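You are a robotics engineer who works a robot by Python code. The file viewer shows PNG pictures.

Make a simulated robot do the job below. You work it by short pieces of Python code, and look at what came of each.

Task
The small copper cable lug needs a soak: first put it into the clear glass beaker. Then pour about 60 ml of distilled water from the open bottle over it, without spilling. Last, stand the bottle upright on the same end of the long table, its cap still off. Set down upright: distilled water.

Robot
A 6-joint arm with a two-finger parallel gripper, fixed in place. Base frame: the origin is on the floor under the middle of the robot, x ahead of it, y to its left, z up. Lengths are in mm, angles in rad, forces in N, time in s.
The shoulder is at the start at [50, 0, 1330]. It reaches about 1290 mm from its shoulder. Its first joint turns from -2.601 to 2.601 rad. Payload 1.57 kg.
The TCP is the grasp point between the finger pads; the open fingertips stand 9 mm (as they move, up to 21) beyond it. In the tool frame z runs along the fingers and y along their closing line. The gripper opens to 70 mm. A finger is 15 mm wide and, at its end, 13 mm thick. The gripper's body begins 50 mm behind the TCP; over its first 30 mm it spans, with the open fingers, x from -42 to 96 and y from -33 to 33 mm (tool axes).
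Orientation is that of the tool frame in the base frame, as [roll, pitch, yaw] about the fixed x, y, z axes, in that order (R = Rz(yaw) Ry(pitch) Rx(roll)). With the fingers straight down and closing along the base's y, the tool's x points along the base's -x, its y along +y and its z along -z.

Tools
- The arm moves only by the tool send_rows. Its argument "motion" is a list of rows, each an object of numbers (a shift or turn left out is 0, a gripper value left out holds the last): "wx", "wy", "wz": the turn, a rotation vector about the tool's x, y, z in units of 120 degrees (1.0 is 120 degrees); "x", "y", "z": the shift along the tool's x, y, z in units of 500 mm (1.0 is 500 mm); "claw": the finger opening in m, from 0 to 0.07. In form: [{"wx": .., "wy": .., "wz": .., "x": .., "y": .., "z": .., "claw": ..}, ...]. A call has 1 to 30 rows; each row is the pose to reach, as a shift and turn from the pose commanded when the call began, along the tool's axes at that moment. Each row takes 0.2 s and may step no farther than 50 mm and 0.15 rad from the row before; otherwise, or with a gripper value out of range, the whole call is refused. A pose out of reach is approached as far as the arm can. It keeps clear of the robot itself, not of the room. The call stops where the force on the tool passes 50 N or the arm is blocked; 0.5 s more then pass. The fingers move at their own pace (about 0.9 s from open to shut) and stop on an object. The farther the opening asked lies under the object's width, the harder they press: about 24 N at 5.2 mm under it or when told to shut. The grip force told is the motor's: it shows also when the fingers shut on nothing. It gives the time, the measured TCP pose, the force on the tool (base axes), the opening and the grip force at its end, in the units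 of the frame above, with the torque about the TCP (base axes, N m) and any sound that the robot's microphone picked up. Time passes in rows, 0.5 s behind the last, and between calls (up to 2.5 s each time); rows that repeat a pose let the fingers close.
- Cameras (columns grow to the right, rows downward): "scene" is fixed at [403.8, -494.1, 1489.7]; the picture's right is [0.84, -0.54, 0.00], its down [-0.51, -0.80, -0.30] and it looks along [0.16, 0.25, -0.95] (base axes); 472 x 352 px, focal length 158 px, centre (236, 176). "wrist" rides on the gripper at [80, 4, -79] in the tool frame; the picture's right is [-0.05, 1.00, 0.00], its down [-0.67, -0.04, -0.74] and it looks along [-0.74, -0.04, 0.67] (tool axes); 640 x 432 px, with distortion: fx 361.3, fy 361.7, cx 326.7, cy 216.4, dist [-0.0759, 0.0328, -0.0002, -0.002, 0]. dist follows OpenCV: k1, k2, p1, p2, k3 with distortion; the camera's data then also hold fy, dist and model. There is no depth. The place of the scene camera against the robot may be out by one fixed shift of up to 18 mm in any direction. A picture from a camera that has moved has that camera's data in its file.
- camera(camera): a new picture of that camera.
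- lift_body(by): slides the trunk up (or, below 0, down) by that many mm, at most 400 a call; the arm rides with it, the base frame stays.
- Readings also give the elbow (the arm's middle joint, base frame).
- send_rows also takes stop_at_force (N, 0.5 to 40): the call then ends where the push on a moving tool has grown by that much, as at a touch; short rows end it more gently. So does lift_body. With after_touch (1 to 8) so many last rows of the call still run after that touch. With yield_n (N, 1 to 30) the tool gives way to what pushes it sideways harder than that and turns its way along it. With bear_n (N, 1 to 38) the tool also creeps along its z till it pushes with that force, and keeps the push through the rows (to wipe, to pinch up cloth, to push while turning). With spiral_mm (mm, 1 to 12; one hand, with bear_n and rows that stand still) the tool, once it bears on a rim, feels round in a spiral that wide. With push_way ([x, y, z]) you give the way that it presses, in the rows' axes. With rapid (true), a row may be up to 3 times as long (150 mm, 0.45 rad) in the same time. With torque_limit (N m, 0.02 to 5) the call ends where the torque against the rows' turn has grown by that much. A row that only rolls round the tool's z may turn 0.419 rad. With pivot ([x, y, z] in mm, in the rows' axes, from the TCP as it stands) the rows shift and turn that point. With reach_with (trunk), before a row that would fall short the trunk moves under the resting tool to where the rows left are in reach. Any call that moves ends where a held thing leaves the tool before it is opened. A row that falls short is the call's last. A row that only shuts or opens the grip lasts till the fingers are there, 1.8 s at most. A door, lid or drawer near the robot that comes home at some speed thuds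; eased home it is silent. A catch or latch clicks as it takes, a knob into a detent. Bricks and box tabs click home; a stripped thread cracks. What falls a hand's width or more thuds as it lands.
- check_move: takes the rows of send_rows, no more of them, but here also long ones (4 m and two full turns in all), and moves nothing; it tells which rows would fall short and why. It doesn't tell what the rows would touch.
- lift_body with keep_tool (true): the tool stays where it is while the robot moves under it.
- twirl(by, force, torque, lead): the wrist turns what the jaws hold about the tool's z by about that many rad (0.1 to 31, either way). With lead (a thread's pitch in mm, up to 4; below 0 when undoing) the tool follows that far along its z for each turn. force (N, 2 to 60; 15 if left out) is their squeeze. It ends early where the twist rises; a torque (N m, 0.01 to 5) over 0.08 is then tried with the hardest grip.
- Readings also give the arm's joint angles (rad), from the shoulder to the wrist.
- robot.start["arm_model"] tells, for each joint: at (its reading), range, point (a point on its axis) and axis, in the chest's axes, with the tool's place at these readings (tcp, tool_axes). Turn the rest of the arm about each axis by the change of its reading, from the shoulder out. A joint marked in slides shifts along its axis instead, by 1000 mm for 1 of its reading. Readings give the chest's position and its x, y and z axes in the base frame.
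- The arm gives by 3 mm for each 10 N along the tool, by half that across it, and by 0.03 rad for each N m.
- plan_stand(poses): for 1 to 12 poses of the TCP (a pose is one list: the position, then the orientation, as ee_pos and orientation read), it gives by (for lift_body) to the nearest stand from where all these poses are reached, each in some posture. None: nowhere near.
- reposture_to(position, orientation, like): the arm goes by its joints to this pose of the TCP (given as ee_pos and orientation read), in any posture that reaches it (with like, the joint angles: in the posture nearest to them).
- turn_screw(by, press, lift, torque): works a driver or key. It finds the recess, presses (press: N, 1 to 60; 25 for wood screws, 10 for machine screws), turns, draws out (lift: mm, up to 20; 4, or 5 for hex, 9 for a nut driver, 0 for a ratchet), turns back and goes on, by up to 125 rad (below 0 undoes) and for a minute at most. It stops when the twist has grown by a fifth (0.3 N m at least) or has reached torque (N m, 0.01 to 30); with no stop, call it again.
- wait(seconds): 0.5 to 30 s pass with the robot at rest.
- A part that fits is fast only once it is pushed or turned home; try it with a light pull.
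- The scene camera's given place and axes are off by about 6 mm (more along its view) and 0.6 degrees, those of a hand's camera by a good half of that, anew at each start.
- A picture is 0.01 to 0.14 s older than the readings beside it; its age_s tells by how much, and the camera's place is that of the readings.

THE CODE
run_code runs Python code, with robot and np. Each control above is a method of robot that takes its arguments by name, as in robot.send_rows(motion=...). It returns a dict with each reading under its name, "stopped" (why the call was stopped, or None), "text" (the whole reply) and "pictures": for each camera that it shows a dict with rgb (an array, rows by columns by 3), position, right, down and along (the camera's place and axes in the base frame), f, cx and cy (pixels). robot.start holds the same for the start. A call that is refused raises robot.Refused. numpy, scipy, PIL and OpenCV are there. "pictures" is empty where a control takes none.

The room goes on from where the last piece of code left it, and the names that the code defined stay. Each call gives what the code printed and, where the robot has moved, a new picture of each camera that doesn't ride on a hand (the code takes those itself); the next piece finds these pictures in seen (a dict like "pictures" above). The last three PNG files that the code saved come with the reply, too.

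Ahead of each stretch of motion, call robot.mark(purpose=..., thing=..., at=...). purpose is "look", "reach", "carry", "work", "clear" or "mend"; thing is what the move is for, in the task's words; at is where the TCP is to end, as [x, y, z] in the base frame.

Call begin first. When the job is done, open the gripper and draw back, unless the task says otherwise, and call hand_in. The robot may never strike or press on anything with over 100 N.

Request:
begin()

```text
The code runs in /workdir/runs/start0.
t: 0.0
ee_pos: [625.7, -251.9, 1142.9]
orientation: [3.14, 0.001, -3.141]
wrist_force: [0.4, -0.7, 0.2]
moment: [0.0, -0.03, 0.0]
finger_gap: 69.9
grip_force: 0.1
joint angles: [0.412, 0.0, 0.077, 0.072, 0.0, -1.571, -0.412]
elbow: [535.0, -213.1, 1328.6]
trunk travel left (down, up): [-825.0, 145.0]
chest position: [0.6, 0.2, 1329.8]
chest axes: [[1.0, 0.0, -0.0001], [0.0, 1.0, 0.0], [0.0001, 0.0, 1.0]]
at 0 s; pictures: scene
```

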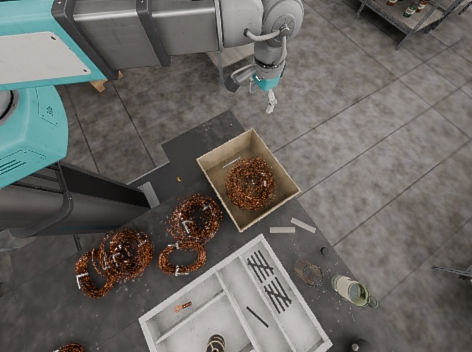

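```python
import json
from PIL import Image
s=robot.start
for k,v in s.items():
    if k!='pictures': print(k, v)
p=s['pictures']['scene']
print({k:v for k,v in p.items() if k!='rgb'})
Image.fromarray(p['rgb']).resize((1888,1408),Image.LANCZOS).save('a.png')
w=robot.camera(camera='wrist')
print(w['text'])
pw=w['pictures']['wrist']
print({k:v for k,v in pw.items() if k!='rgb'})
Image.fromarray(pw['rgb']).resize((1280,864),Image.LANCZOS).save('b.png')
print([m for m in dir(robot) if not m.startswith('_')])
```

```text
stopped None
text t: 0.0
ee_pos: [625.7, -251.9, 1142.9]
orientation: [3.14, 0.001, -3.141]
wrist_force: [0.4, -0.7, 0.2]
moment: [0.0, -0.03, 0.0]
finger_gap: 69.9
grip_force: 0.1
joint angles: [0.412, 0.0, 0.077, 0.072, 0.0, -1.571, -0.412]
elbow: [535.0, -213.1, 1328.6]
trunk travel left (down, up): [-825.0, 145.0]
chest position: [0.6, 0.2, 1329.8]
chest axes: [[1.0, 0.0, -0.0001], [0.0, 1.0, 0.0], [0.0001, 0.0, 1.0]]
t 0.0
ee_pos [625.7, -251.9, 1142.9]
orientation [3.14, 0.001, -3.141]
wrist_force [0.4, -0.7, 0.2]
moment [0.0, -0.03, 0.0]
finger_gap 69.9
grip_force 0.1
joint angles [0.412, 0.0, 0.077, 0.072, 0.0, -1.571, -0.412]
elbow [535.0, -213.1, 1328.6]
trunk travel left (down, up) [-825.0, 145.0]
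chest position [0.6, 0.2, 1329.8]
chest axes [[1.0, 0.0, -0.0001], [0.0, 1.0, 0.0], [0.0001, 0.0, 1.0]]
arm_model {'at': [0.4126, 0.0, 0.07645, 0.07243, 0.0, -1.5708, -0.4126], 'range': [[-2.56563, 2.56563], [0.0, 0.0], [0.0, 0.31416], [0.0, 0.31416], [-2.86234, 2.86234], [-2.00713, 2.00713], [-3.00197, 3.00197]], 'point': [[49.9, 0.0, -109.8], [49.9, 0.0, 0.2], [449.7, -175.0, 0.2], [534.4, -212.1, 0.2], [534.4, -212.1, 0.2], [626.0, -252.2, 0.2], [626.0, -252.2, -64.8]], 'axis': [[0.0001, 0.0, -1.0], [0.0, 0.0, 0.0], [0.9161, -0.4011, 0.0001], [0.9161, -0.4011, 0.0001], [0.9161, -0.4011, 0.0001], [-0.4011, -0.9161, 0.0], [0.0001, 0.0, -1.0]], 'slides': [False, False, True, True, False, False, False], 'tcp': [626.0, -252.2, -185.9], 'tool_axes': [[-1.0, 0.0, -0.0001], [0.0, 1.0, 0.0], [0.0001, 0.0, -1.0]]}
{'position': array([ 403.8, -494.1, 1489.7]), 'right': array([ 0.8427, -0.5384,  0.    ]), 'down': array([-0.5142, -0.8048, -0.2965]), 'along': array([ 0.1596,  0.2498, -0.955 ]), 'f': 158.2, 'cx': 236.0, 'cy': 176.0, 'age_s': 0.064}
taken
{'position': array([ 546.5, -247.3, 1221.9]), 'right': array([0.0535, 0.9986, 0.0014]), 'down': array([ 0.6664, -0.0368,  0.7447]), 'along': array([ 0.7436, -0.039 , -0.6674]), 'f': 361.3, 'cx': 326.7, 'cy': 216.4, 'fy': 361.7, 'dist': array([-0.0759,  0.0328, -0.0002, -0.002 ,  0.    ]), 'model': 'radial', 'age_s': 0.078}
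['Refused', 'start']
at 0 s; pictures: a.png, b.png
```

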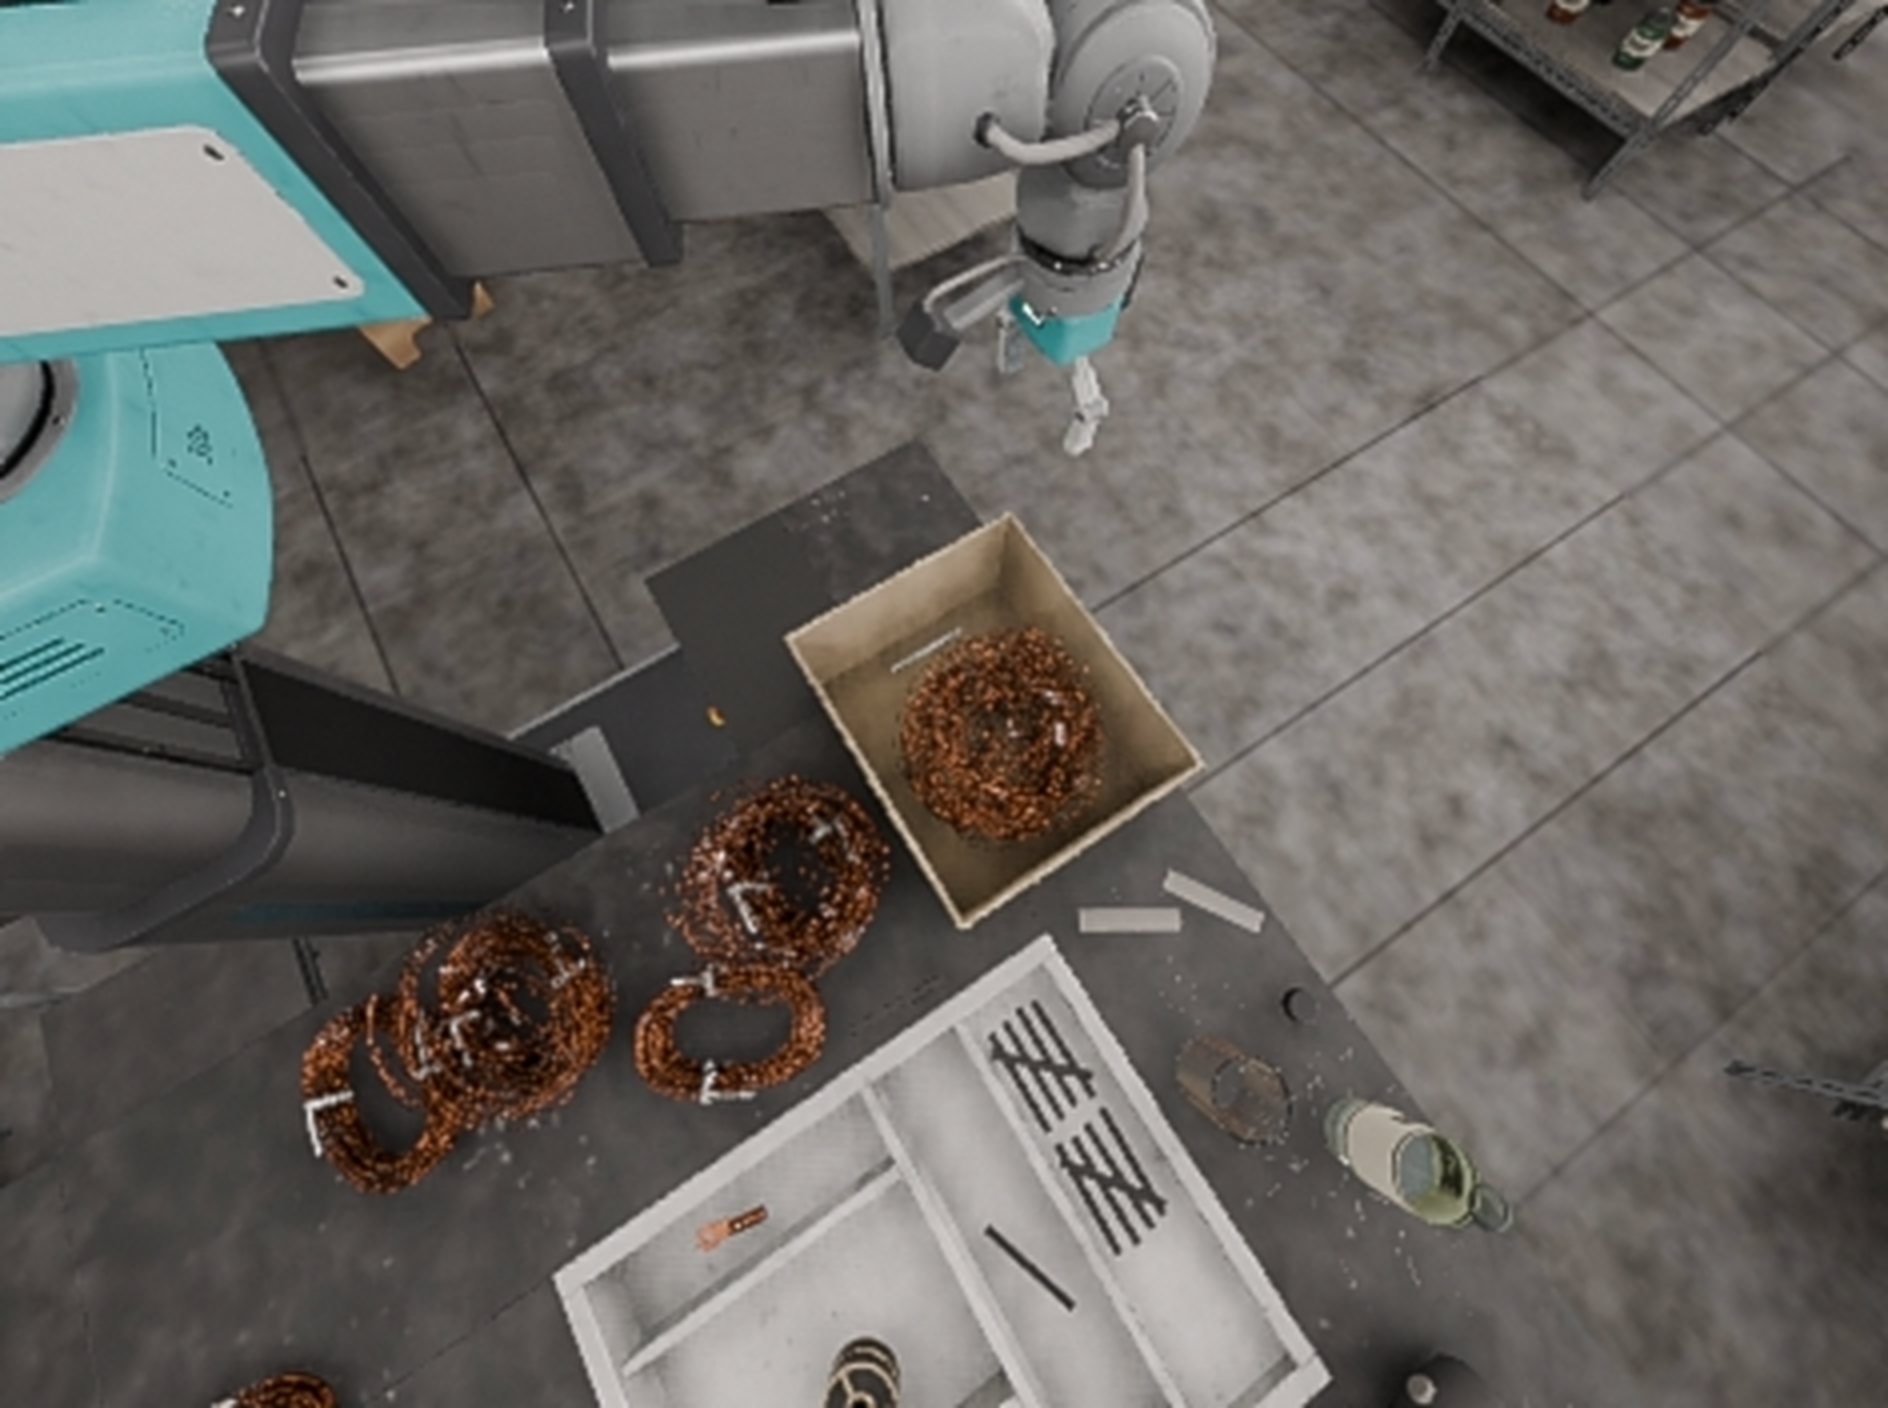

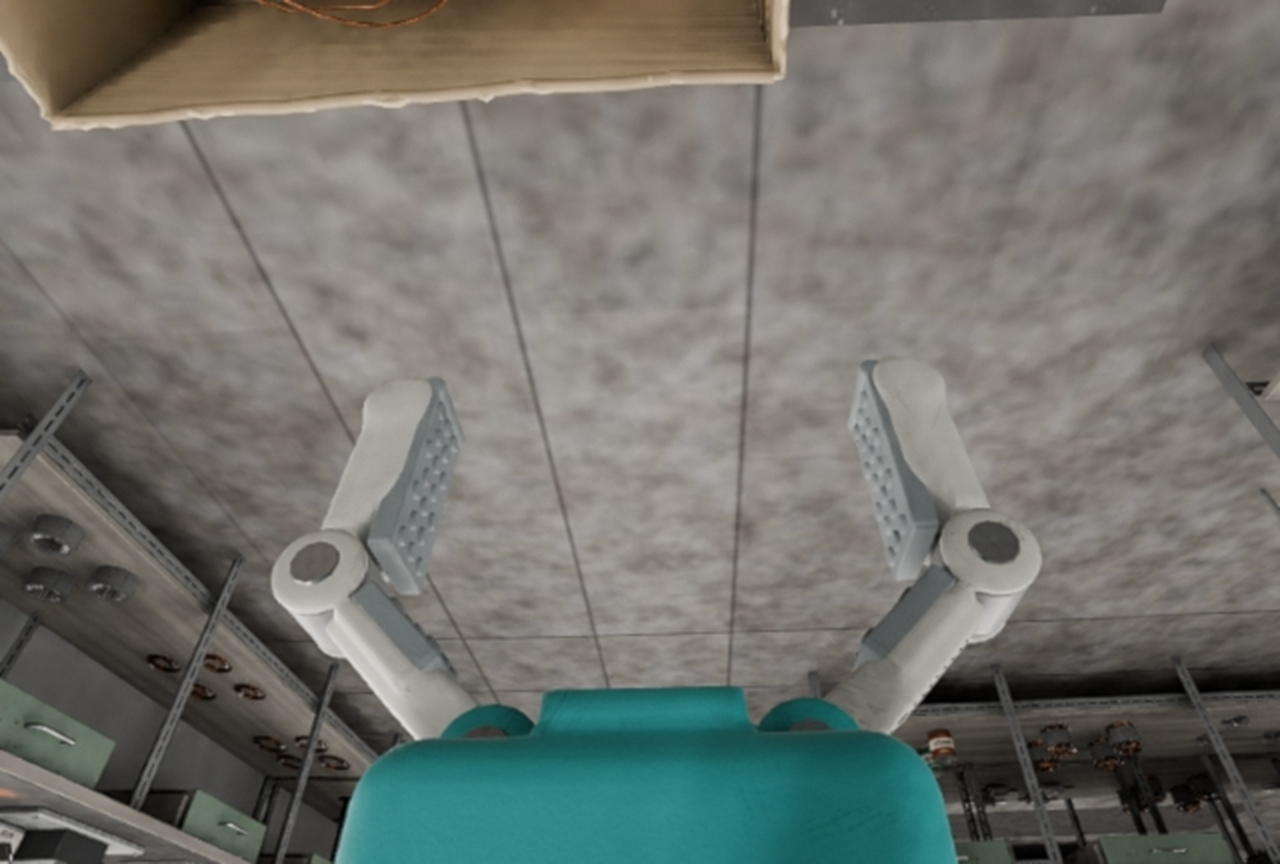

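```python
import cv2
from scipy.spatial.transform import Rotation as Rot
def ray(p,u,v):
    if 'dist' in p and p['dist'] is not None:
        K=np.array([[p['f'],0,p['cx']],[0,p.get('fy',p['f']),p['cy']],[0,0,1]])
        xy=cv2.undistortPoints(np.array([[[u,v]]],float),K,np.array(p['dist']))[0,0]
    else:
        xy=[(u-p['cx'])/p['f'],(v-p['cy'])/p['f']]
    d=np.array(p['along'])+xy[0]*np.array(p['right'])+xy[1]*np.array(p['down'])
    return np.array(p['position'],float), d/np.linalg.norm(d)
def onz(p,u,v,z):
    o,d=ray(p,u,v); return o+d*(z-o[2])/d[2]
def tri(*rays):
    A=np.zeros((3,3));b=np.zeros(3)
    for o,d in rays:
        M=np.eye(3)-np.outer(d,d);A+=M;b+=M@o
    x=np.linalg.solve(A,b)
    return x,[float(np.linalg.norm(np.cross(x-o,d))) for o,d in rays]
def proj(p,P):
    P=np.atleast_2d(np.array(P,float))-np.array(p['position'])
    c=np.stack([P@np.array(p['right']),P@np.array(p['down']),P@np.array(p['along'])],1)
    if 'dist' in p and p['dist'] is not None:
        K=np.array([[p['f'],0,p['cx']],[0,p.get('fy',p['f']),p['cy']],[0,0,1]])
        return cv2.projectPoints(c,np.zeros(3),np.zeros(3),K,np.array(p['dist']))[0][:,0]
    return np.stack([p['cx']+p['f']*c[:,0]/c[:,2],p['cy']+p['f']*c[:,1]/c[:,2]],1)
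from PIL import ImageDraw
def crop(p,box,sc,name,gam=1.0,grid=0):
    im=Image.fromarray(p['rgb']).crop(box)
    im=im.resize((im.width*sc,im.height*sc),Image.BICUBIC)
    if gam!=1: im=Image.fromarray((255*(np.array(im)/255.)**gam).astype(np.uint8))
    if grid:
        d=ImageDraw.Draw(im)
        for u in range((box[0]//grid+1)*grid,box[2],grid):
            x=(u-box[0]+.5)*sc; d.line([(x,0),(x,8)],fill='yellow'); d.text((x+2,8),str(u),fill='yellow')
        for v in range((box[1]//grid+1)*grid,box[3],grid):
            y=(v-box[1]+.5)*sc; d.line([(0,y),(8,y)],fill='yellow'); d.text((10,y-5),str(v),fill='yellow')
    im.save(name); return im
S0=p; W0=pw
np.set_printoptions(precision=3,suppress=True)
print('table corner',tri(ray(S0,920/4-.5,438/4-.5),ray(W0,1163/2-.5,12/2-.5)))
print('box corner',tri(ray(S0,1010/4-.5,514/4-.5),ray(W0,783/2-.5,80/2-.5)))
print('box corner2',tri(ray(S0,1205/4-.5,765/4-.5),ray(W0,52/2-.5,127/2-.5)))
crop(S0,(280,225,400,345),10,'a.png',0.8,10)
crop(S0,(130,225,340,352),7,'b.png',1,10)
```

```text
table corner (array([706.113,  52.265, 753.059]), [2.946778288484311, 2.946778288484744])
box corner (array([ 673.503, -198.593,  908.13 ]), [0.19618190429851706, 0.1961819042986537])
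box corner2 (array([ 670.972, -520.786,  914.486]), [0.08301966503852398, 0.08301966503831922])
at 0 s; pictures: a.png, b.png
```

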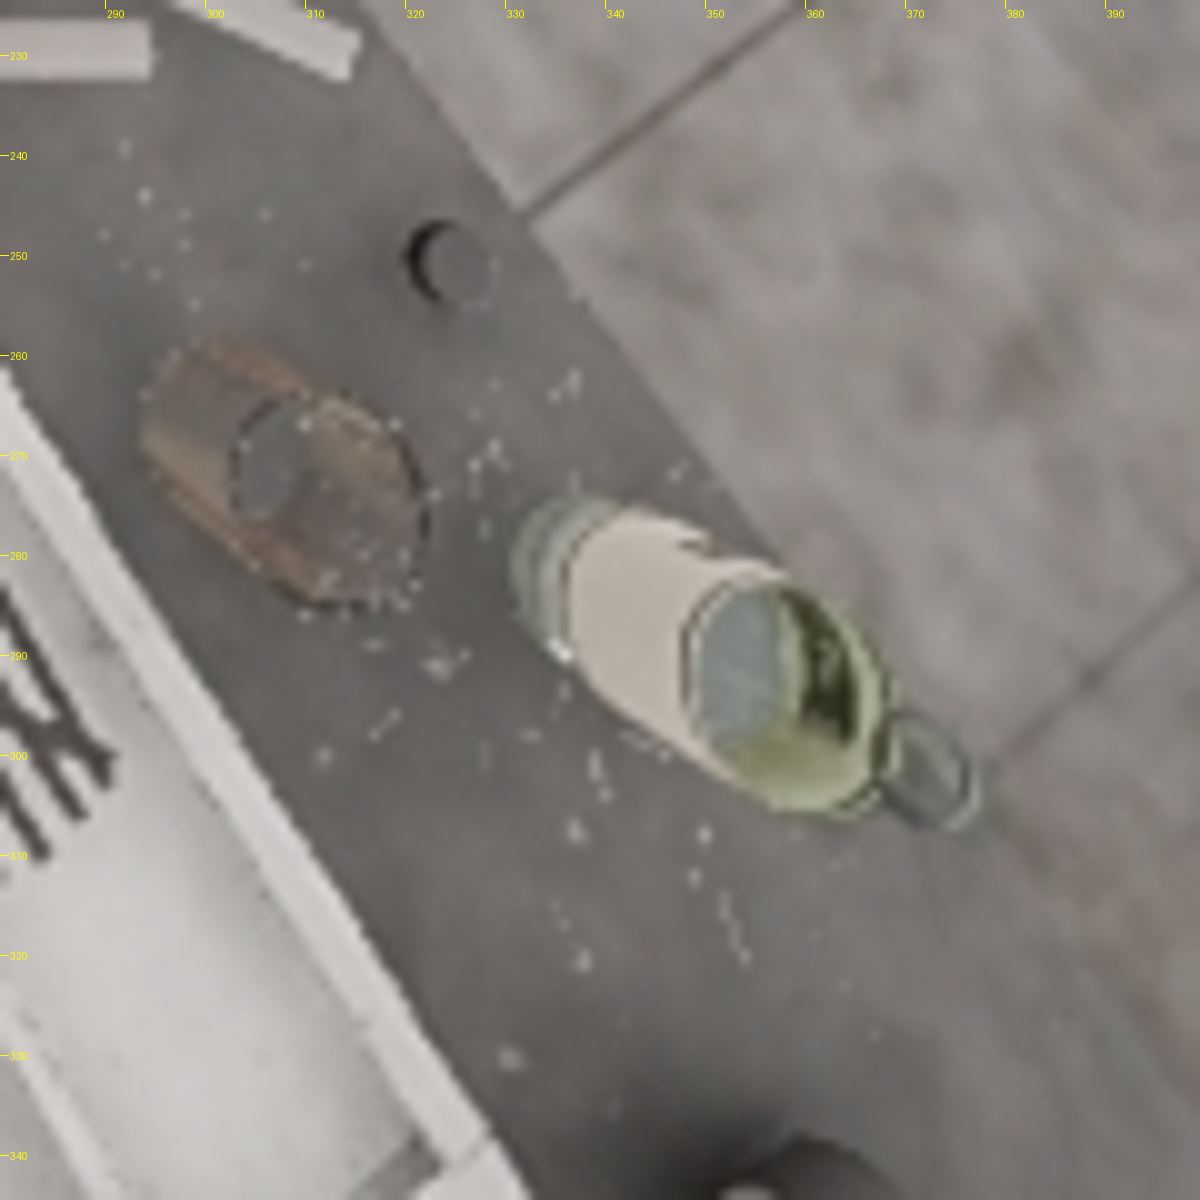

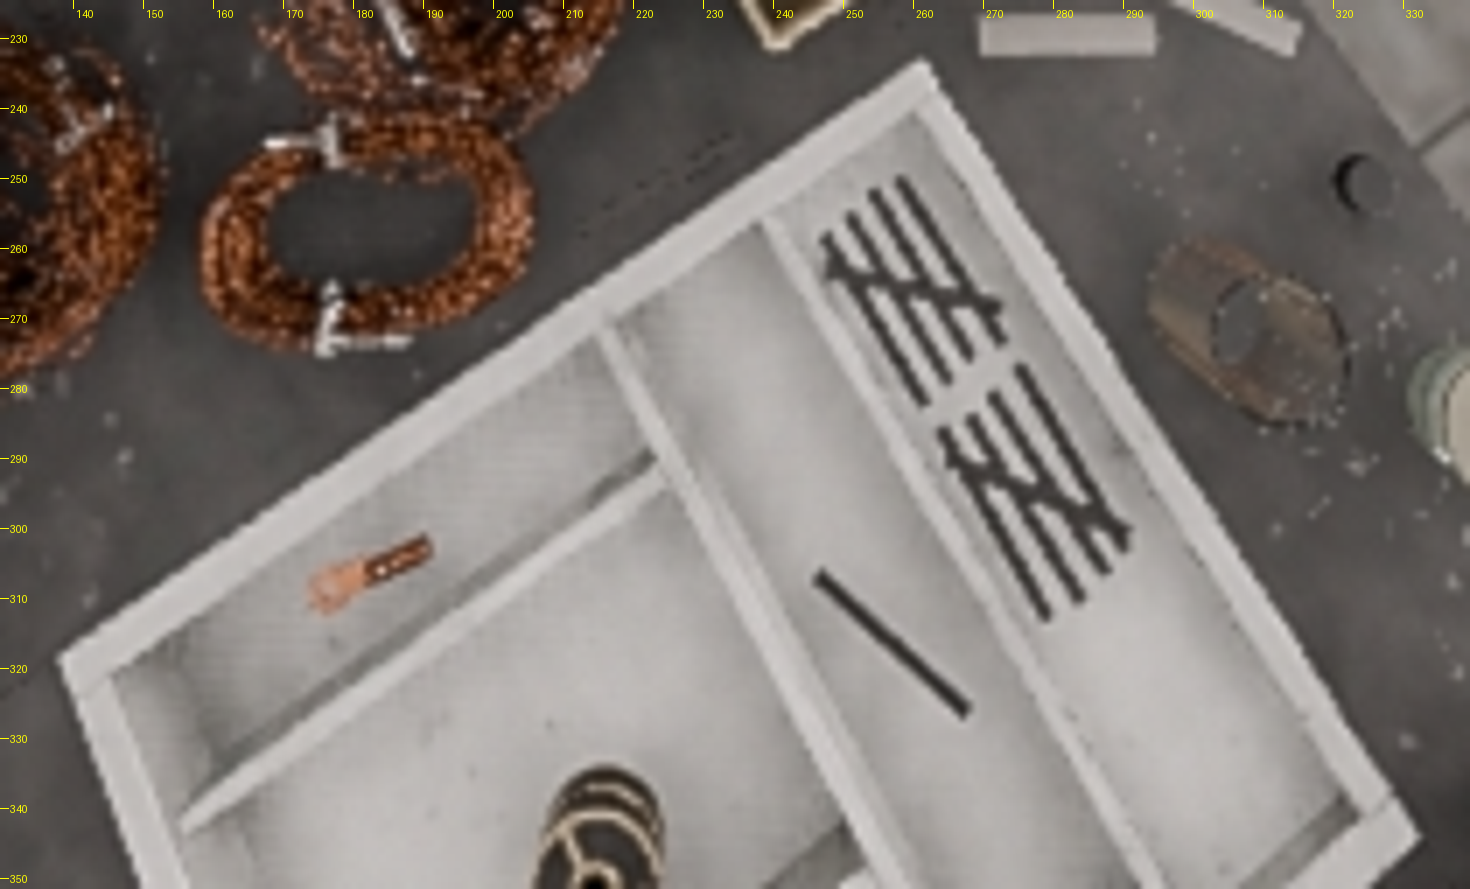

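```python
def ortho(p,z,x0,x1,y0,y1,sc,name,gam=1,step=50):
    xs=np.arange(x0,x1,1/sc); ys=np.arange(y1,y0,-1/sc)
    X,Y=np.meshgrid(xs,ys)
    P=np.stack([X.ravel(),Y.ravel(),np.full(X.size,z)],1)
    Q=P-np.array(p['position'])
    c=np.stack([Q@np.array(p['right']),Q@np.array(p['down']),Q@np.array(p['along'])],1)
    a=c[:,0]/c[:,2];b=c[:,1]/c[:,2]
    bad=c[:,2]<=0
    if 'dist' in p:
        k1,k2,p1,p2,k3=p['dist'];r2=a*a+b*b;bad|=r2>2
        f=1+k1*r2+k2*r2*r2
        a,b=a*f+2*p1*a*b+p2*(r2+2*a*a),b*f+p1*(r2+2*b*b)+2*p2*a*b
    u=p['cx']+p['f']*a;v=p['cy']+p.get('fy',p['f'])*b
    u[bad]=-10
    im=cv2.remap(p['rgb'],u.reshape(X.shape).astype('f4'),v.reshape(X.shape).astype('f4'),cv2.INTER_CUBIC)
    im=Image.fromarray((255*(im/255.)**gam).astype(np.uint8)); d=ImageDraw.Draw(im)
    for x in range(int(np.ceil(x0/step))*step,x1,step):
        d.text(((x-x0)*sc+2,2),str(x),fill='yellow')
        for y in range(int(np.ceil(y0/step))*step,y1,step):
            cx,cy=(x-x0)*sc,(y1-y)*sc
            d.line([(cx-3,cy),(cx+3,cy)],fill='cyan');d.line([(cx,cy-3),(cx,cy+3)],fill='cyan')
    for y in range(int(np.ceil(y0/step))*step,y1,step): d.text((2,(y1-y)*sc-5),str(y),fill='yellow')
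    im.save(name); return im
ortho(S0,757,-200,900,-1200,100,1.1,'a.png',0.8)
for n,(u,v,z) in dict(lugA=(174,310,762),lugB=(191,302,766),beakbase=(302,267.5,757),botbase=(339,283,757),cap=(324,250.5,757)).items(): print(n,onz(S0,u,v,z))
for z in (800,820,840,860): print('beak top',onz(S0,312.3,274.3,z),np.linalg.norm(onz(S0,302.3,274.3,z)-onz(S0,322.3,274.3,z)))
for z in (900,920,940,960): print('bot top',onz(S0,372.3,301.5,z))
for z in (790,810): print('tray',[onz(S0,u,v,z) for u,v in [(138,318),(261,233),(332,344)]])
```

```text
lugA [  38.06  -627.366  762.   ]
lugB [ 106.309 -638.726  766.   ]
beakbase [ 542.839 -780.482  757.   ]
botbase [ 632.37  -903.125  757.   ]
cap [ 662.313 -781.046  757.   ]
beak top [ 553.05  -802.824  800.   ] 76.53751623106656
beak top [ 548.722 -793.872  820.   ] 74.31807252420649
beak top [ 544.394 -784.919  840.   ] 72.09862881734652
beak top [ 540.066 -775.967  860.   ] 69.87918511048665
bot top [ 640.494 -916.485  900.   ]
bot top [ 632.466 -902.16   920.   ]
bot top [ 624.439 -887.834  940.   ]
bot top [ 616.411 -873.509  960.   ]
tray [array([ -68.328, -573.783,  790.   ]), array([ 474.639, -576.637,  790.   ]), array([  472.631, -1007.398,   790.   ])]
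tray [array([ -54.832, -571.505,  810.   ]), array([ 472.614, -574.278,  810.   ]), array([ 470.664, -992.726,  810.   ])]
at 0 s; pictures: a.png
```

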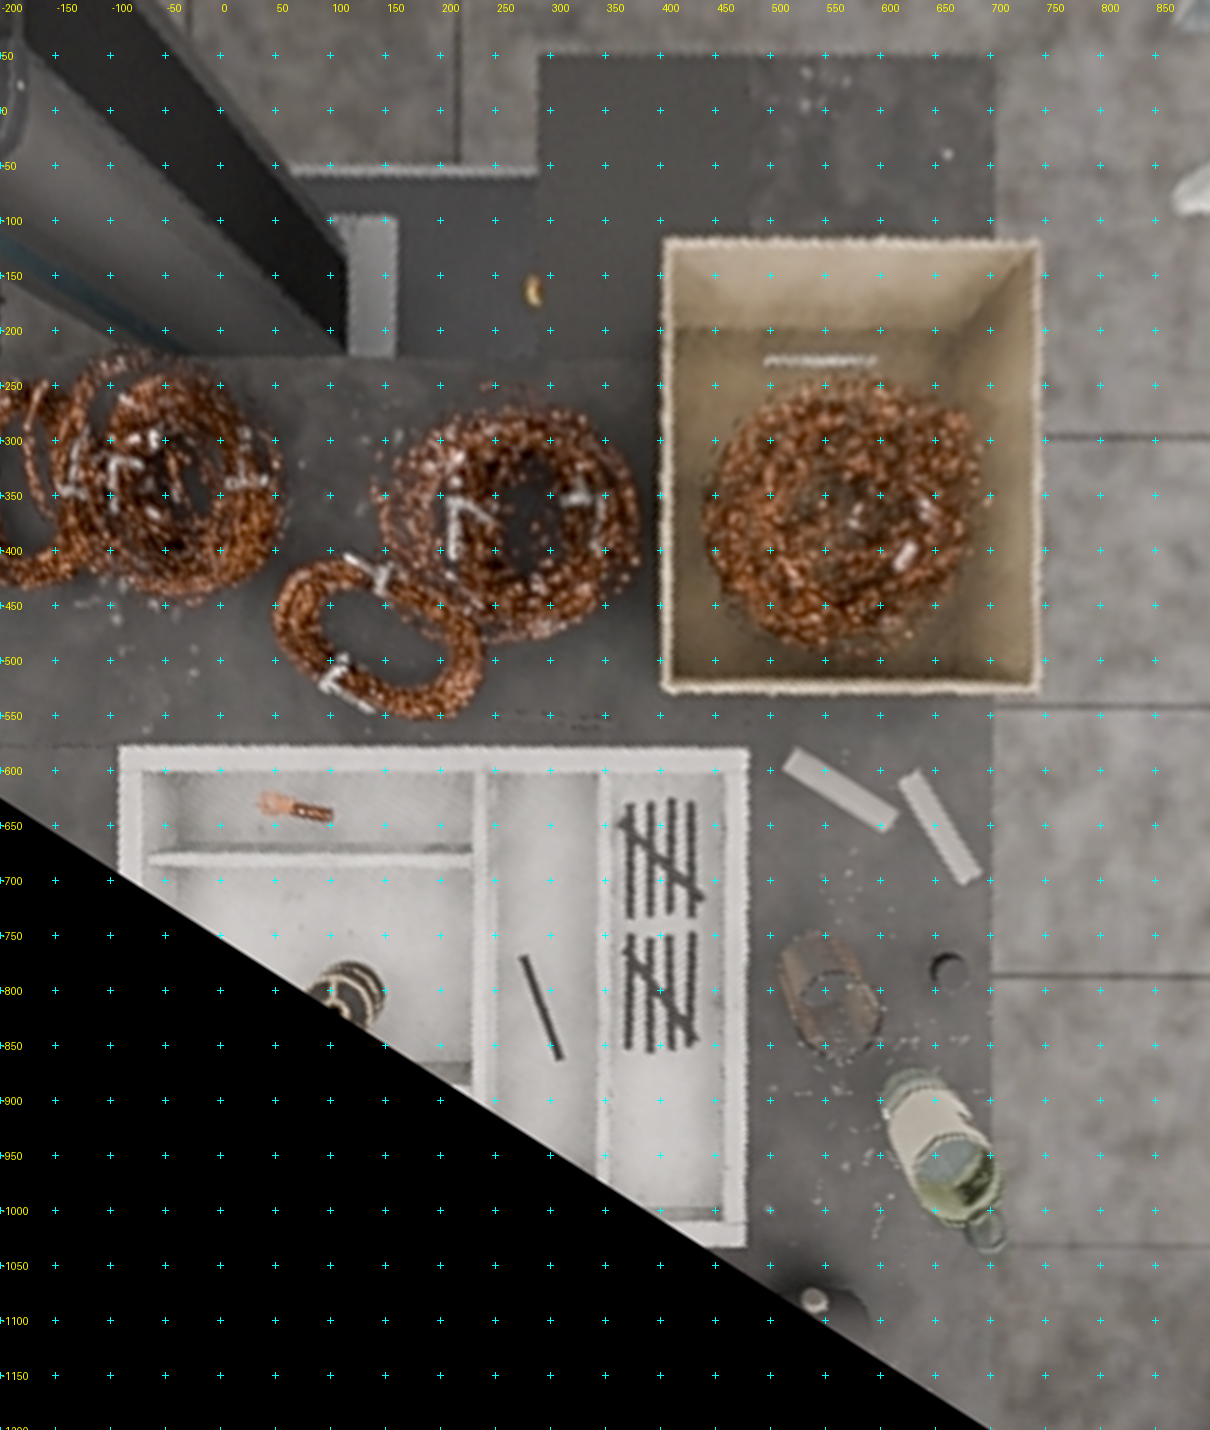

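```python
from scipy.spatial.transform import Slerp
def pose_of(r): return np.array(r['ee_pos'],float), Rot.from_euler('xyz',r['orientation'])
CMD=list(pose_of(robot.start)); LAST=robot.start
def rows_for(poses,base=None):
    p0,R0=base or CMD; out=[]
    for q in poses:
        d=R0.inv().apply(np.array(q[0])-p0)/500; w=(R0.inv()*q[1]).as_rotvec()/np.radians(120)
        r=dict(x=float(d[0]),y=float(d[1]),z=float(d[2]),wx=float(w[0]),wy=float(w[1]),wz=float(w[2]))
        if len(q)>2 and q[2] is not None: r['claw']=float(q[2])/1000
        out.append(r)
    return out
RD=Rot.from_matrix(np.array([[-1,0,0],[0,1,0],[0,0,-1.]]).T)
def Rz(a): return Rot.from_euler('z',a,degrees=True)
def Ry(a): return Rot.from_euler('y',a,degrees=True)
def Rx(a): return Rot.from_euler('x',a,degrees=True)
for P in ([400,-500,1143],[400,-500,1100],[400,-500,1000],[80,-633,900],[80,-633,780]):
    print(P,robot.check_move(motion=rows_for([(P,RD)]))['text'])
```

```text
[400, -500, 1143] every row is in reach
[400, -500, 1100] would fall short: row 1 (row 1: the arm can't take that pose from this posture; short by 326.0 mm and 0.0 rad; no clear posture reaches the last pose from here; with reach_with the robot looks for a place from which the rows are in reach)
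[400, -500, 1000] would fall short: row 1 (row 1: the arm can't take that pose from this posture; short by 362.0 mm and 0.0 rad; no clear posture reaches the last pose from here; with reach_with the robot looks for a place from which the rows are in reach)
[80, -633, 900] would fall short: row 1 (row 1: the arm can't take that pose from this posture; short by 704.0 mm and 0.0 rad; no clear posture reaches the last pose from here; with reach_with the robot looks for a place from which the rows are in reach)
[80, -633, 780] would fall short: row 1 (row 1: the arm can't take that pose from this posture; short by 755.0 mm and 0.0 rad; no clear posture reaches the last pose from here; with reach_with the robot looks for a place from which the rows are in reach)
at 0 s; pictures: scene
```

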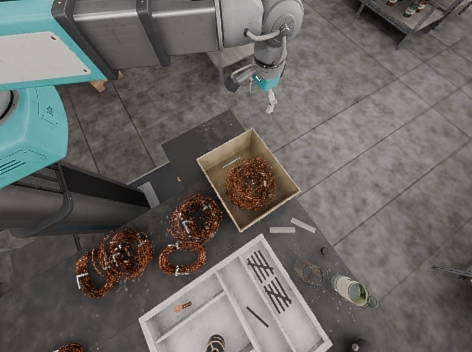

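```python
p0=CMD[0]
for dz in (-2,-5,-10,-20,-30,-40,-60,5,10,20,30,40,60):
    print(dz,robot.check_move(motion=rows_for([(p0+[0,0,dz],RD)]))['text'][:230])
print(robot.check_move(motion=rows_for([(p0+[0,0,-10*i],RD) for i in range(1,20)]))['text'][:600])
print(robot.plan_stand(poses=[[80,-633,780,3.14,0,3.14]]))
print(robot.plan_stand(poses=[[80,-633,780,3.14,0,3.14],[80,-633,800,3.14,0,3.14]]))
print(robot.plan_stand(poses=[[80,-633,780,3.14,0,3.14],[80,-633,860,3.14,0,3.14]]))
```

```text
-2 every row is in reach
-5 would fall short: row 1 (row 1: the arm can't take that pose from this posture; short by 5.0 mm and 0.0 rad; no clear posture reaches the last pose from here; with reach_with the robot looks for a place from which the rows are in 
-10 would fall short: row 1 (row 1: the arm can't take that pose from this posture; short by 10.0 mm and 0.0 rad; no clear posture reaches the last pose from here; with reach_with the robot looks for a place from which the rows are in
-20 would fall short: row 1 (row 1: the arm can't take that pose from this posture; short by 20.0 mm and 0.0 rad; no clear posture reaches the last pose from here; with reach_with the robot looks for a place from which the rows are in
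-30 would fall short: row 1 (row 1: the arm can't take that pose from this posture; short by 30.0 mm and 0.0 rad; no clear posture reaches the last pose from here; with reach_with the robot looks for a place from which the rows are in
-40 would fall short: row 1 (row 1: the arm can't take that pose from this posture; short by 39.0 mm and 0.0 rad; no clear posture reaches the last pose from here; with reach_with the robot looks for a place from which the rows are in
-60 would fall short: row 1 (row 1: the arm can't take that pose from this posture; short by 60.0 mm and 0.0 rad; no clear posture reaches the last pose from here; with reach_with the robot looks for a place from which the rows are in
5 would fall short: row 1 (row 1: the arm can't take that pose from this posture; short by 5.0 mm and 0.0 rad; no clear posture reaches the last pose from here; it does with the tool turned by [-0.262, 0.0, 0.0] rad about the base a
10 would fall short: row 1 (row 1: the arm can't take that pose from this posture; short by 10.0 mm and 0.0 rad; no clear posture reaches the last pose from here; with reach_with the robot looks for a place from which the rows are in
20 would fall short: row 1 (row 1: the arm can't take that pose from this posture; short by 20.0 mm and 0.0 rad; no clear posture reaches the last pose from here; with reach_with the robot looks for a place from which the rows are in
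30 would fall short: row 1 (row 1: the arm can't take that pose from this posture; short by 30.0 mm and 0.0 rad; no clear posture reaches the last pose from here; with reach_with the robot looks for a place from which the rows are in
40 would fall short: row 1 (row 1: the arm can't take that pose from this posture; short by 41.0 mm and 0.0 rad; no clear posture reaches the last pose from here; with reach_with the robot looks for a place from which the rows are in
60 would fall short: row 1 (row 1: the arm can't take that pose from this posture; short by 60.0 mm and 0.0 rad; no clear posture reaches the last pose from here; with reach_with the robot looks for a place from which the rows are in
would fall short: row 1, 2, 3, 4, 5, 6, 7, 8, 9, 10, 11, 12, 13, 14, 15, 16, 17, 18, 19 (row 1: the arm can't take that pose from this posture; short by 10.0 mm and 0.0 rad; no clear posture reaches the last pose from here; with reach_with the robot looks for a place from which the rows are in reach)
{'stopped': None, 'text': 'by: None', 'by': None, 'pictures': {}}
{'stopped': None, 'text': 'by: None', 'by': None, 'pictures': {}}
{'stopped': None, 'text': 'by: None', 'by': None, 'pictures': {}}
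at 0 s; pictures: scene
```

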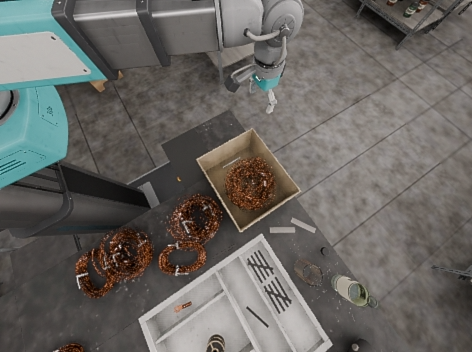

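```python
for dz in (0,-25,-50,-100,-150,-200,-250,-300,-350,-360,-375,-400,-450,-500):
    print(dz,robot.plan_stand(poses=[[80,-633,1143.5+dz,3.1416,0,3.1416]])['text'])
```

```text
0 by: 0.0
-25 by: None
-50 by: None
-100 by: -100.0
-150 by: None
-200 by: -200.0
-250 by: None
-300 by: -300.0
-350 by: None
-360 by: None
-375 by: None
-400 by: -400.0
-450 by: None
-500 by: -500.0
at 0 s; pictures: scene
```

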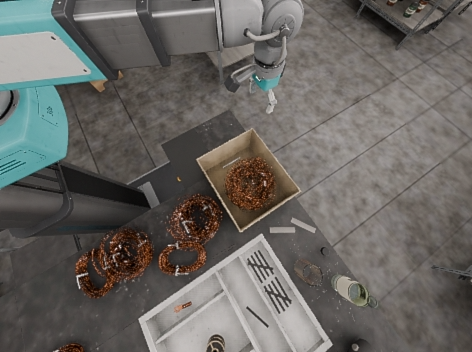

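```python
a=0.4126; er=np.array([np.cos(a),-np.sin(a),0]); el=np.array([np.sin(a),np.cos(a),0]); O=np.array([50,0,1330.])
def sect(top,bot):
    o,d1=ray(S0,top[0]/4-.5,top[1]/4-.5);o,d2=ray(S0,bot[0]/4-.5,bot[1]/4-.5)
    l0=(o-O)@el;z0=o[2]-O[2]; s1=d1[2]/(d1@el);s2=d2[2]/(d2@el)
    t=-2*z0/(s1+s2)
    return 'lat',l0+t,'h',z0+s1*t,'rad',(o+d2*t/(d2@el)-O)@er
print(sect((430,65),(540,270)));print(sect((730,50),(770,213)));print(sect((200,90),(420,315)));print(sect((950,20),(960,182)))
for i in range(3):
    r=robot.wait(seconds=2); print(r['t'],r['wrist_force'],r['moment'])
print(r['text'])
```

```text
('lat', np.float64(-43.74311291616965), 'h', np.float64(32.58099687559958), 'rad', np.float64(397.8685320107061))
('lat', np.float64(-36.639670587832654), 'h', np.float64(25.601477765377638), 'rad', np.float64(493.2784220188858))
('lat', np.float64(-54.41796329407447), 'h', np.float64(37.18747037191564), 'rad', np.float64(347.88769817789034))
('lat', np.float64(-31.717647489341005), 'h', np.float64(25.215351133172362), 'rad', np.float64(571.9487888304574))
2.0 [0.1, 0.1, 1.4] [-0.02, 0.01, -0.01]
4.0 [0.3, -0.2, -0.3] [0.0, -0.01, -0.02]
6.0 [-0.2, 0.1, -0.5] [0.03, -0.01, -0.01]
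t: 6.0
ee_pos: [625.7, -251.9, 1142.9]
orientation: [3.14, 0.001, -3.141]
wrist_force: [-0.2, 0.1, -0.5]
mean force: [-0.06, 0.07, 0.35]
moment: [0.03, -0.01, -0.01]
finger_gap: 69.9
grip_force: 0.0
joint angles: [0.412, 0.0, 0.077, 0.072, 0.0, -1.571, -0.412]
elbow: [535.0, -213.1, 1328.6]
trunk travel left (down, up): [-825.0, 145.0]
chest position: [0.6, 0.2, 1329.8]
chest axes: [[1.0, 0.0, -0.0001], [0.0, 1.0, 0.0], [0.0001, 0.0, 1.0]]
at 6 s; pictures: scene
```

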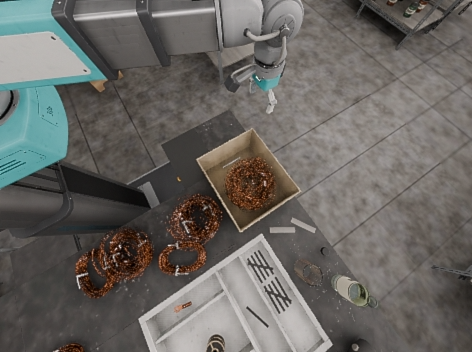

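```python
def ease(n,r=0.3):
    t=(np.arange(n)+.5)/n; v=np.minimum(1,np.minimum(t,1-t)/r); v=np.sin(v*np.pi/2); s=np.cumsum(v); return s/s[-1]
def line(P,R=None,claw=None,step=42,astep=0.12,start=None):
    p0,R0=(start or CMD)[:2]; R=R0 if R is None else R; P=np.array(P,float)
    D=np.linalg.norm(P-p0);A=(R0.inv()*R).magnitude()
    n=1
    while True:
        s=ease(n);m=np.diff(np.r_[0,s]).max()
        if D*m<=step and A*m<=astep: break
        n+=1
    sl=Slerp([0,1],Rot.concatenate([R0,R]))
    return [(p0+(P-p0)*t,sl(min(t,1.)),claw) for t in s]
def brief(r):
    print({k:r.get(k) for k in ('stopped','t','ee_pos','orientation','wrist_force','mean force','moment','finger_gap','grip_force','joint angles','chest position') if k in r})
    known=('t:','ee_pos','orientation','wrist_force','mean force','moment','finger_gap','grip_force','joint angles','elbow','trunk travel','chest')
    for l in r['text'].split('\n'):
        if not l.startswith(known): print('  >>',l)
def run(poses,**kw):
    global CMD,LAST
    r=robot.send_rows(motion=rows_for(poses),**kw); LAST=r
    CMD=[np.array(poses[-1][0],float),poses[-1][1]] if not r['stopped'] else list(pose_of(r))
    brief(r); return r
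def lift(by,**kw):
    global CMD,LAST
    r=robot.lift_body(by=float(by),**kw); LAST=r
    CMD=[CMD[0]+[0,0,by],CMD[1]] if not r['stopped'] else list(pose_of(r))
    brief(r); return r
PICS={}
def snap(n,cam='wrist',f=None,sc=2):
    p=robot.camera(camera=cam)['pictures'][cam]; p['tcp']=pose_of(LAST); PICS[n]=p
    if f: Image.fromarray(p['rgb']).resize((p['rgb'].shape[1]*sc,p['rgb'].shape[0]*sc),Image.LANCZOS).save(f)
    return p
robot.mark(purpose='reach',thing='small copper cable lug',at=[85,-635,780])
run(line([330,-460,CMD[0][2]],RD,claw=36))
W1=snap('W1',f='a.png')
run(line([80,-635,CMD[0][2]],RD))
W2=snap('W2')
lift(-250)
W3=snap('W3',f='b.png')
```

```text
{'stopped': None, 't': 8.6, 'ee_pos': [329.8, -458.4, 1143.4], 'orientation': [3.138, 0.003, -3.141], 'wrist_force': [-0.2, -0.9, -0.4], 'moment': [0.02, 0.0, -0.01], 'finger_gap': 35.4, 'grip_force': 0.0, 'joint angles': [1.025, 0.0, 0.031, 0.026, 0.002, -1.571, -1.025], 'chest position': [0.5, 0.1, 1329.8]}
  >> joints allow a turn about the tool's z of: [4.014, -1.92]
{'stopped': None, 't': 11.1, 'ee_pos': [81.9, -635.4, 1144.0], 'orientation': [3.14, 0.001, -3.141], 'wrist_force': [-0.4, -1.1, 0.6], 'moment': [0.0, -0.01, 0.0], 'finger_gap': 35.4, 'grip_force': 0.1, 'joint angles': [1.522, 0.0, 0.08, 0.077, 0.0, -1.571, -1.522], 'chest position': [0.4, 0.2, 1329.8]}
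  >> joints allow a turn about the tool's z of: [4.538, -1.396]
{'stopped': None, 't': 14.2, 'ee_pos': [81.2, -636.9, 893.2], 'orientation': [3.14, 0.001, -3.141], 'wrist_force': [-0.5, -0.7, 0.1], 'moment': [-0.03, -0.01, -0.01], 'finger_gap': 35.4, 'grip_force': 0.0, 'joint angles': [1.522, 0.0, 0.08, 0.077, 0.0, -1.571, -1.522], 'chest position': [-0.2, -0.5, 1079.2]}
at 14 s; pictures: scene, a.png, b.png
```

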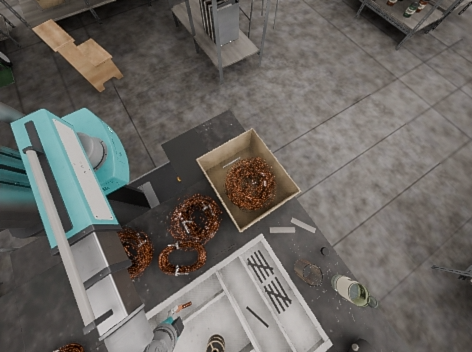

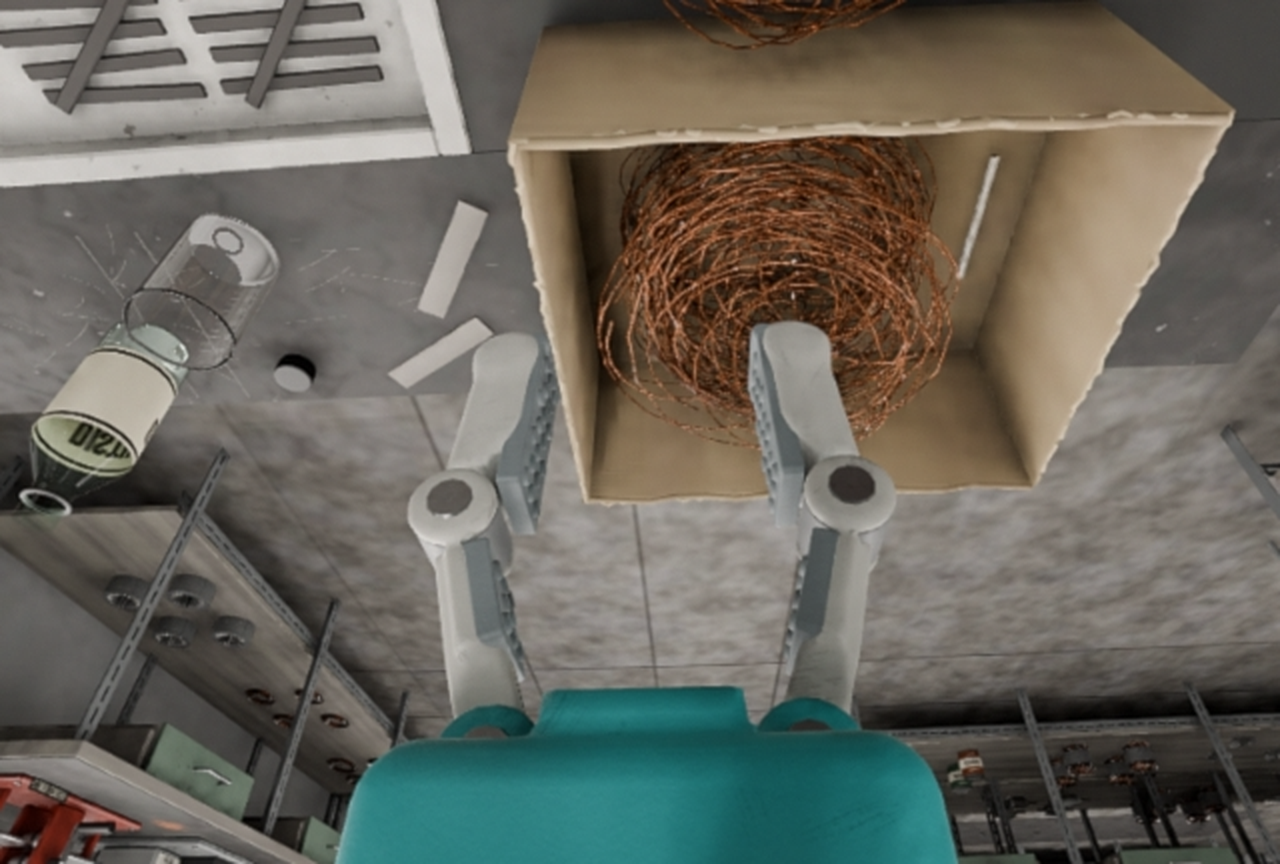

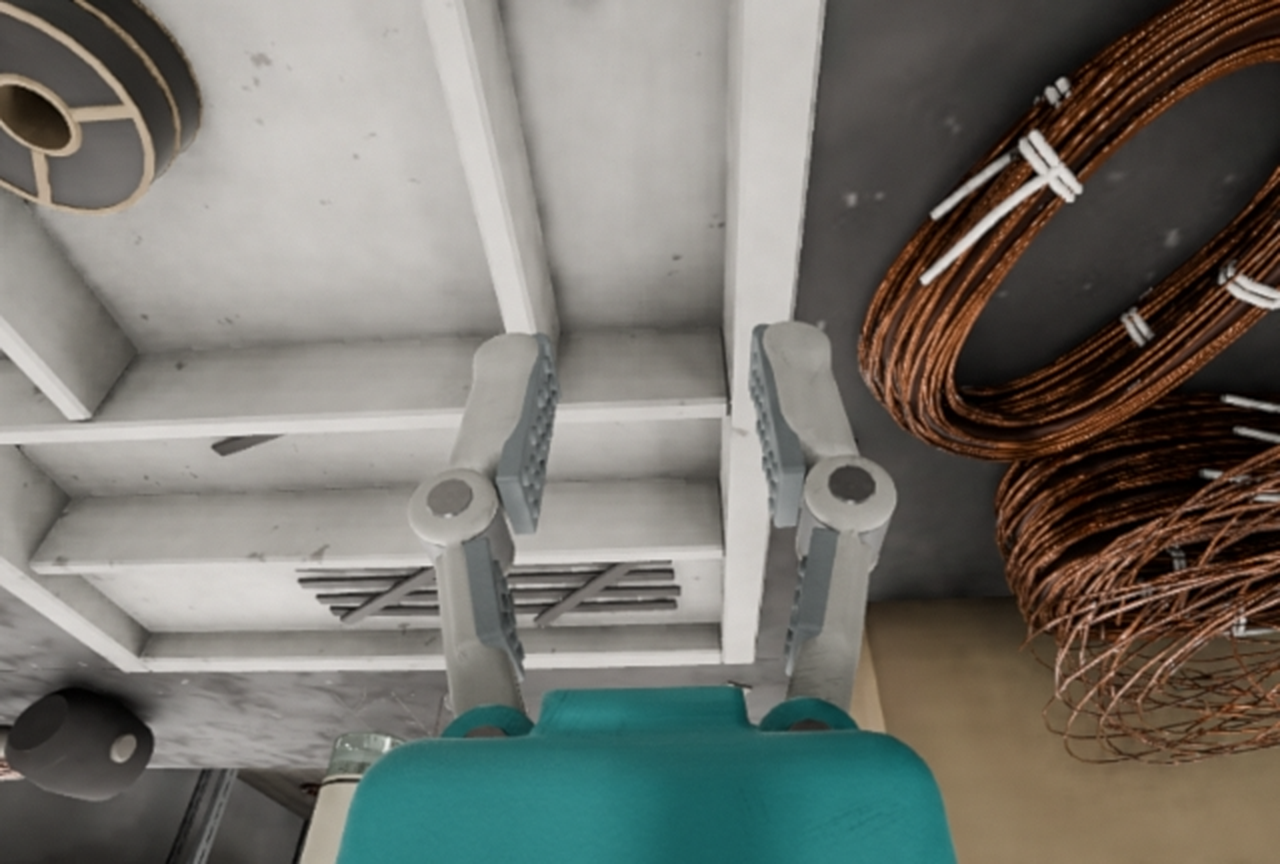

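```python
Image.fromarray(W2['rgb']).resize((1280,864),Image.LANCZOS).save('a.png')
S1=seen['scene']
crop(S1,(110,270,250,352),9,'b.png',1,10)
def h(p,u,v,s=2): return ray(p,u/s-.5,v/s-.5)
print({k:v for k,v in W3.items() if k!='rgb'})
print('tray corner',tri(h(W1,471,152),h(W3,755,663)),tri(h(W1,471,152),h(W3,755,663),ray(S0,261,232.7)))
print('box',tri(h(W1,1032,487),h(W0,783,80)),tri(h(W1,587,503),h(W0,52,127)))
print(proj(W3,[[38,-627,762],[106,-639,766]]))
```

```text
{'position': array([   1.1, -631.5,  972.3]), 'right': array([0.053, 0.999, 0.001]), 'down': array([ 0.667, -0.036,  0.744]), 'along': array([ 0.743, -0.039, -0.668]), 'f': 361.3, 'cx': 326.7, 'cy': 216.4, 'fy': 361.7, 'dist': array([-0.076,  0.033, -0.   , -0.002,  0.   ]), 'model': 'radial', 'age_s': 0.088, 'tcp': (array([  81.2, -636.9,  893.2]), Rotation.from_matrix(array([[-1.   , -0.001,  0.001],
                            [-0.001,  1.   ,  0.002],
                            [-0.001,  0.002, -1.   ]])))}
tray corner (array([ 473.578, -588.554,  762.405]), [1.2664818833192948, 1.2664818833193263]) (array([ 476.77 , -585.537,  760.224]), [5.134890152647093, 1.5600126802876872, 6.560731908712963])
box (array([ 675.171, -199.407,  906.482]), [1.3068534293120861, 1.3068534293121226]) (array([ 673.513, -526.445,  908.461]), [0.2789099746667643, 0.2789099746665425])
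[[339.37  -58.799]
 [323.177  78.283]]
at 14 s; pictures: a.png, b.png
```

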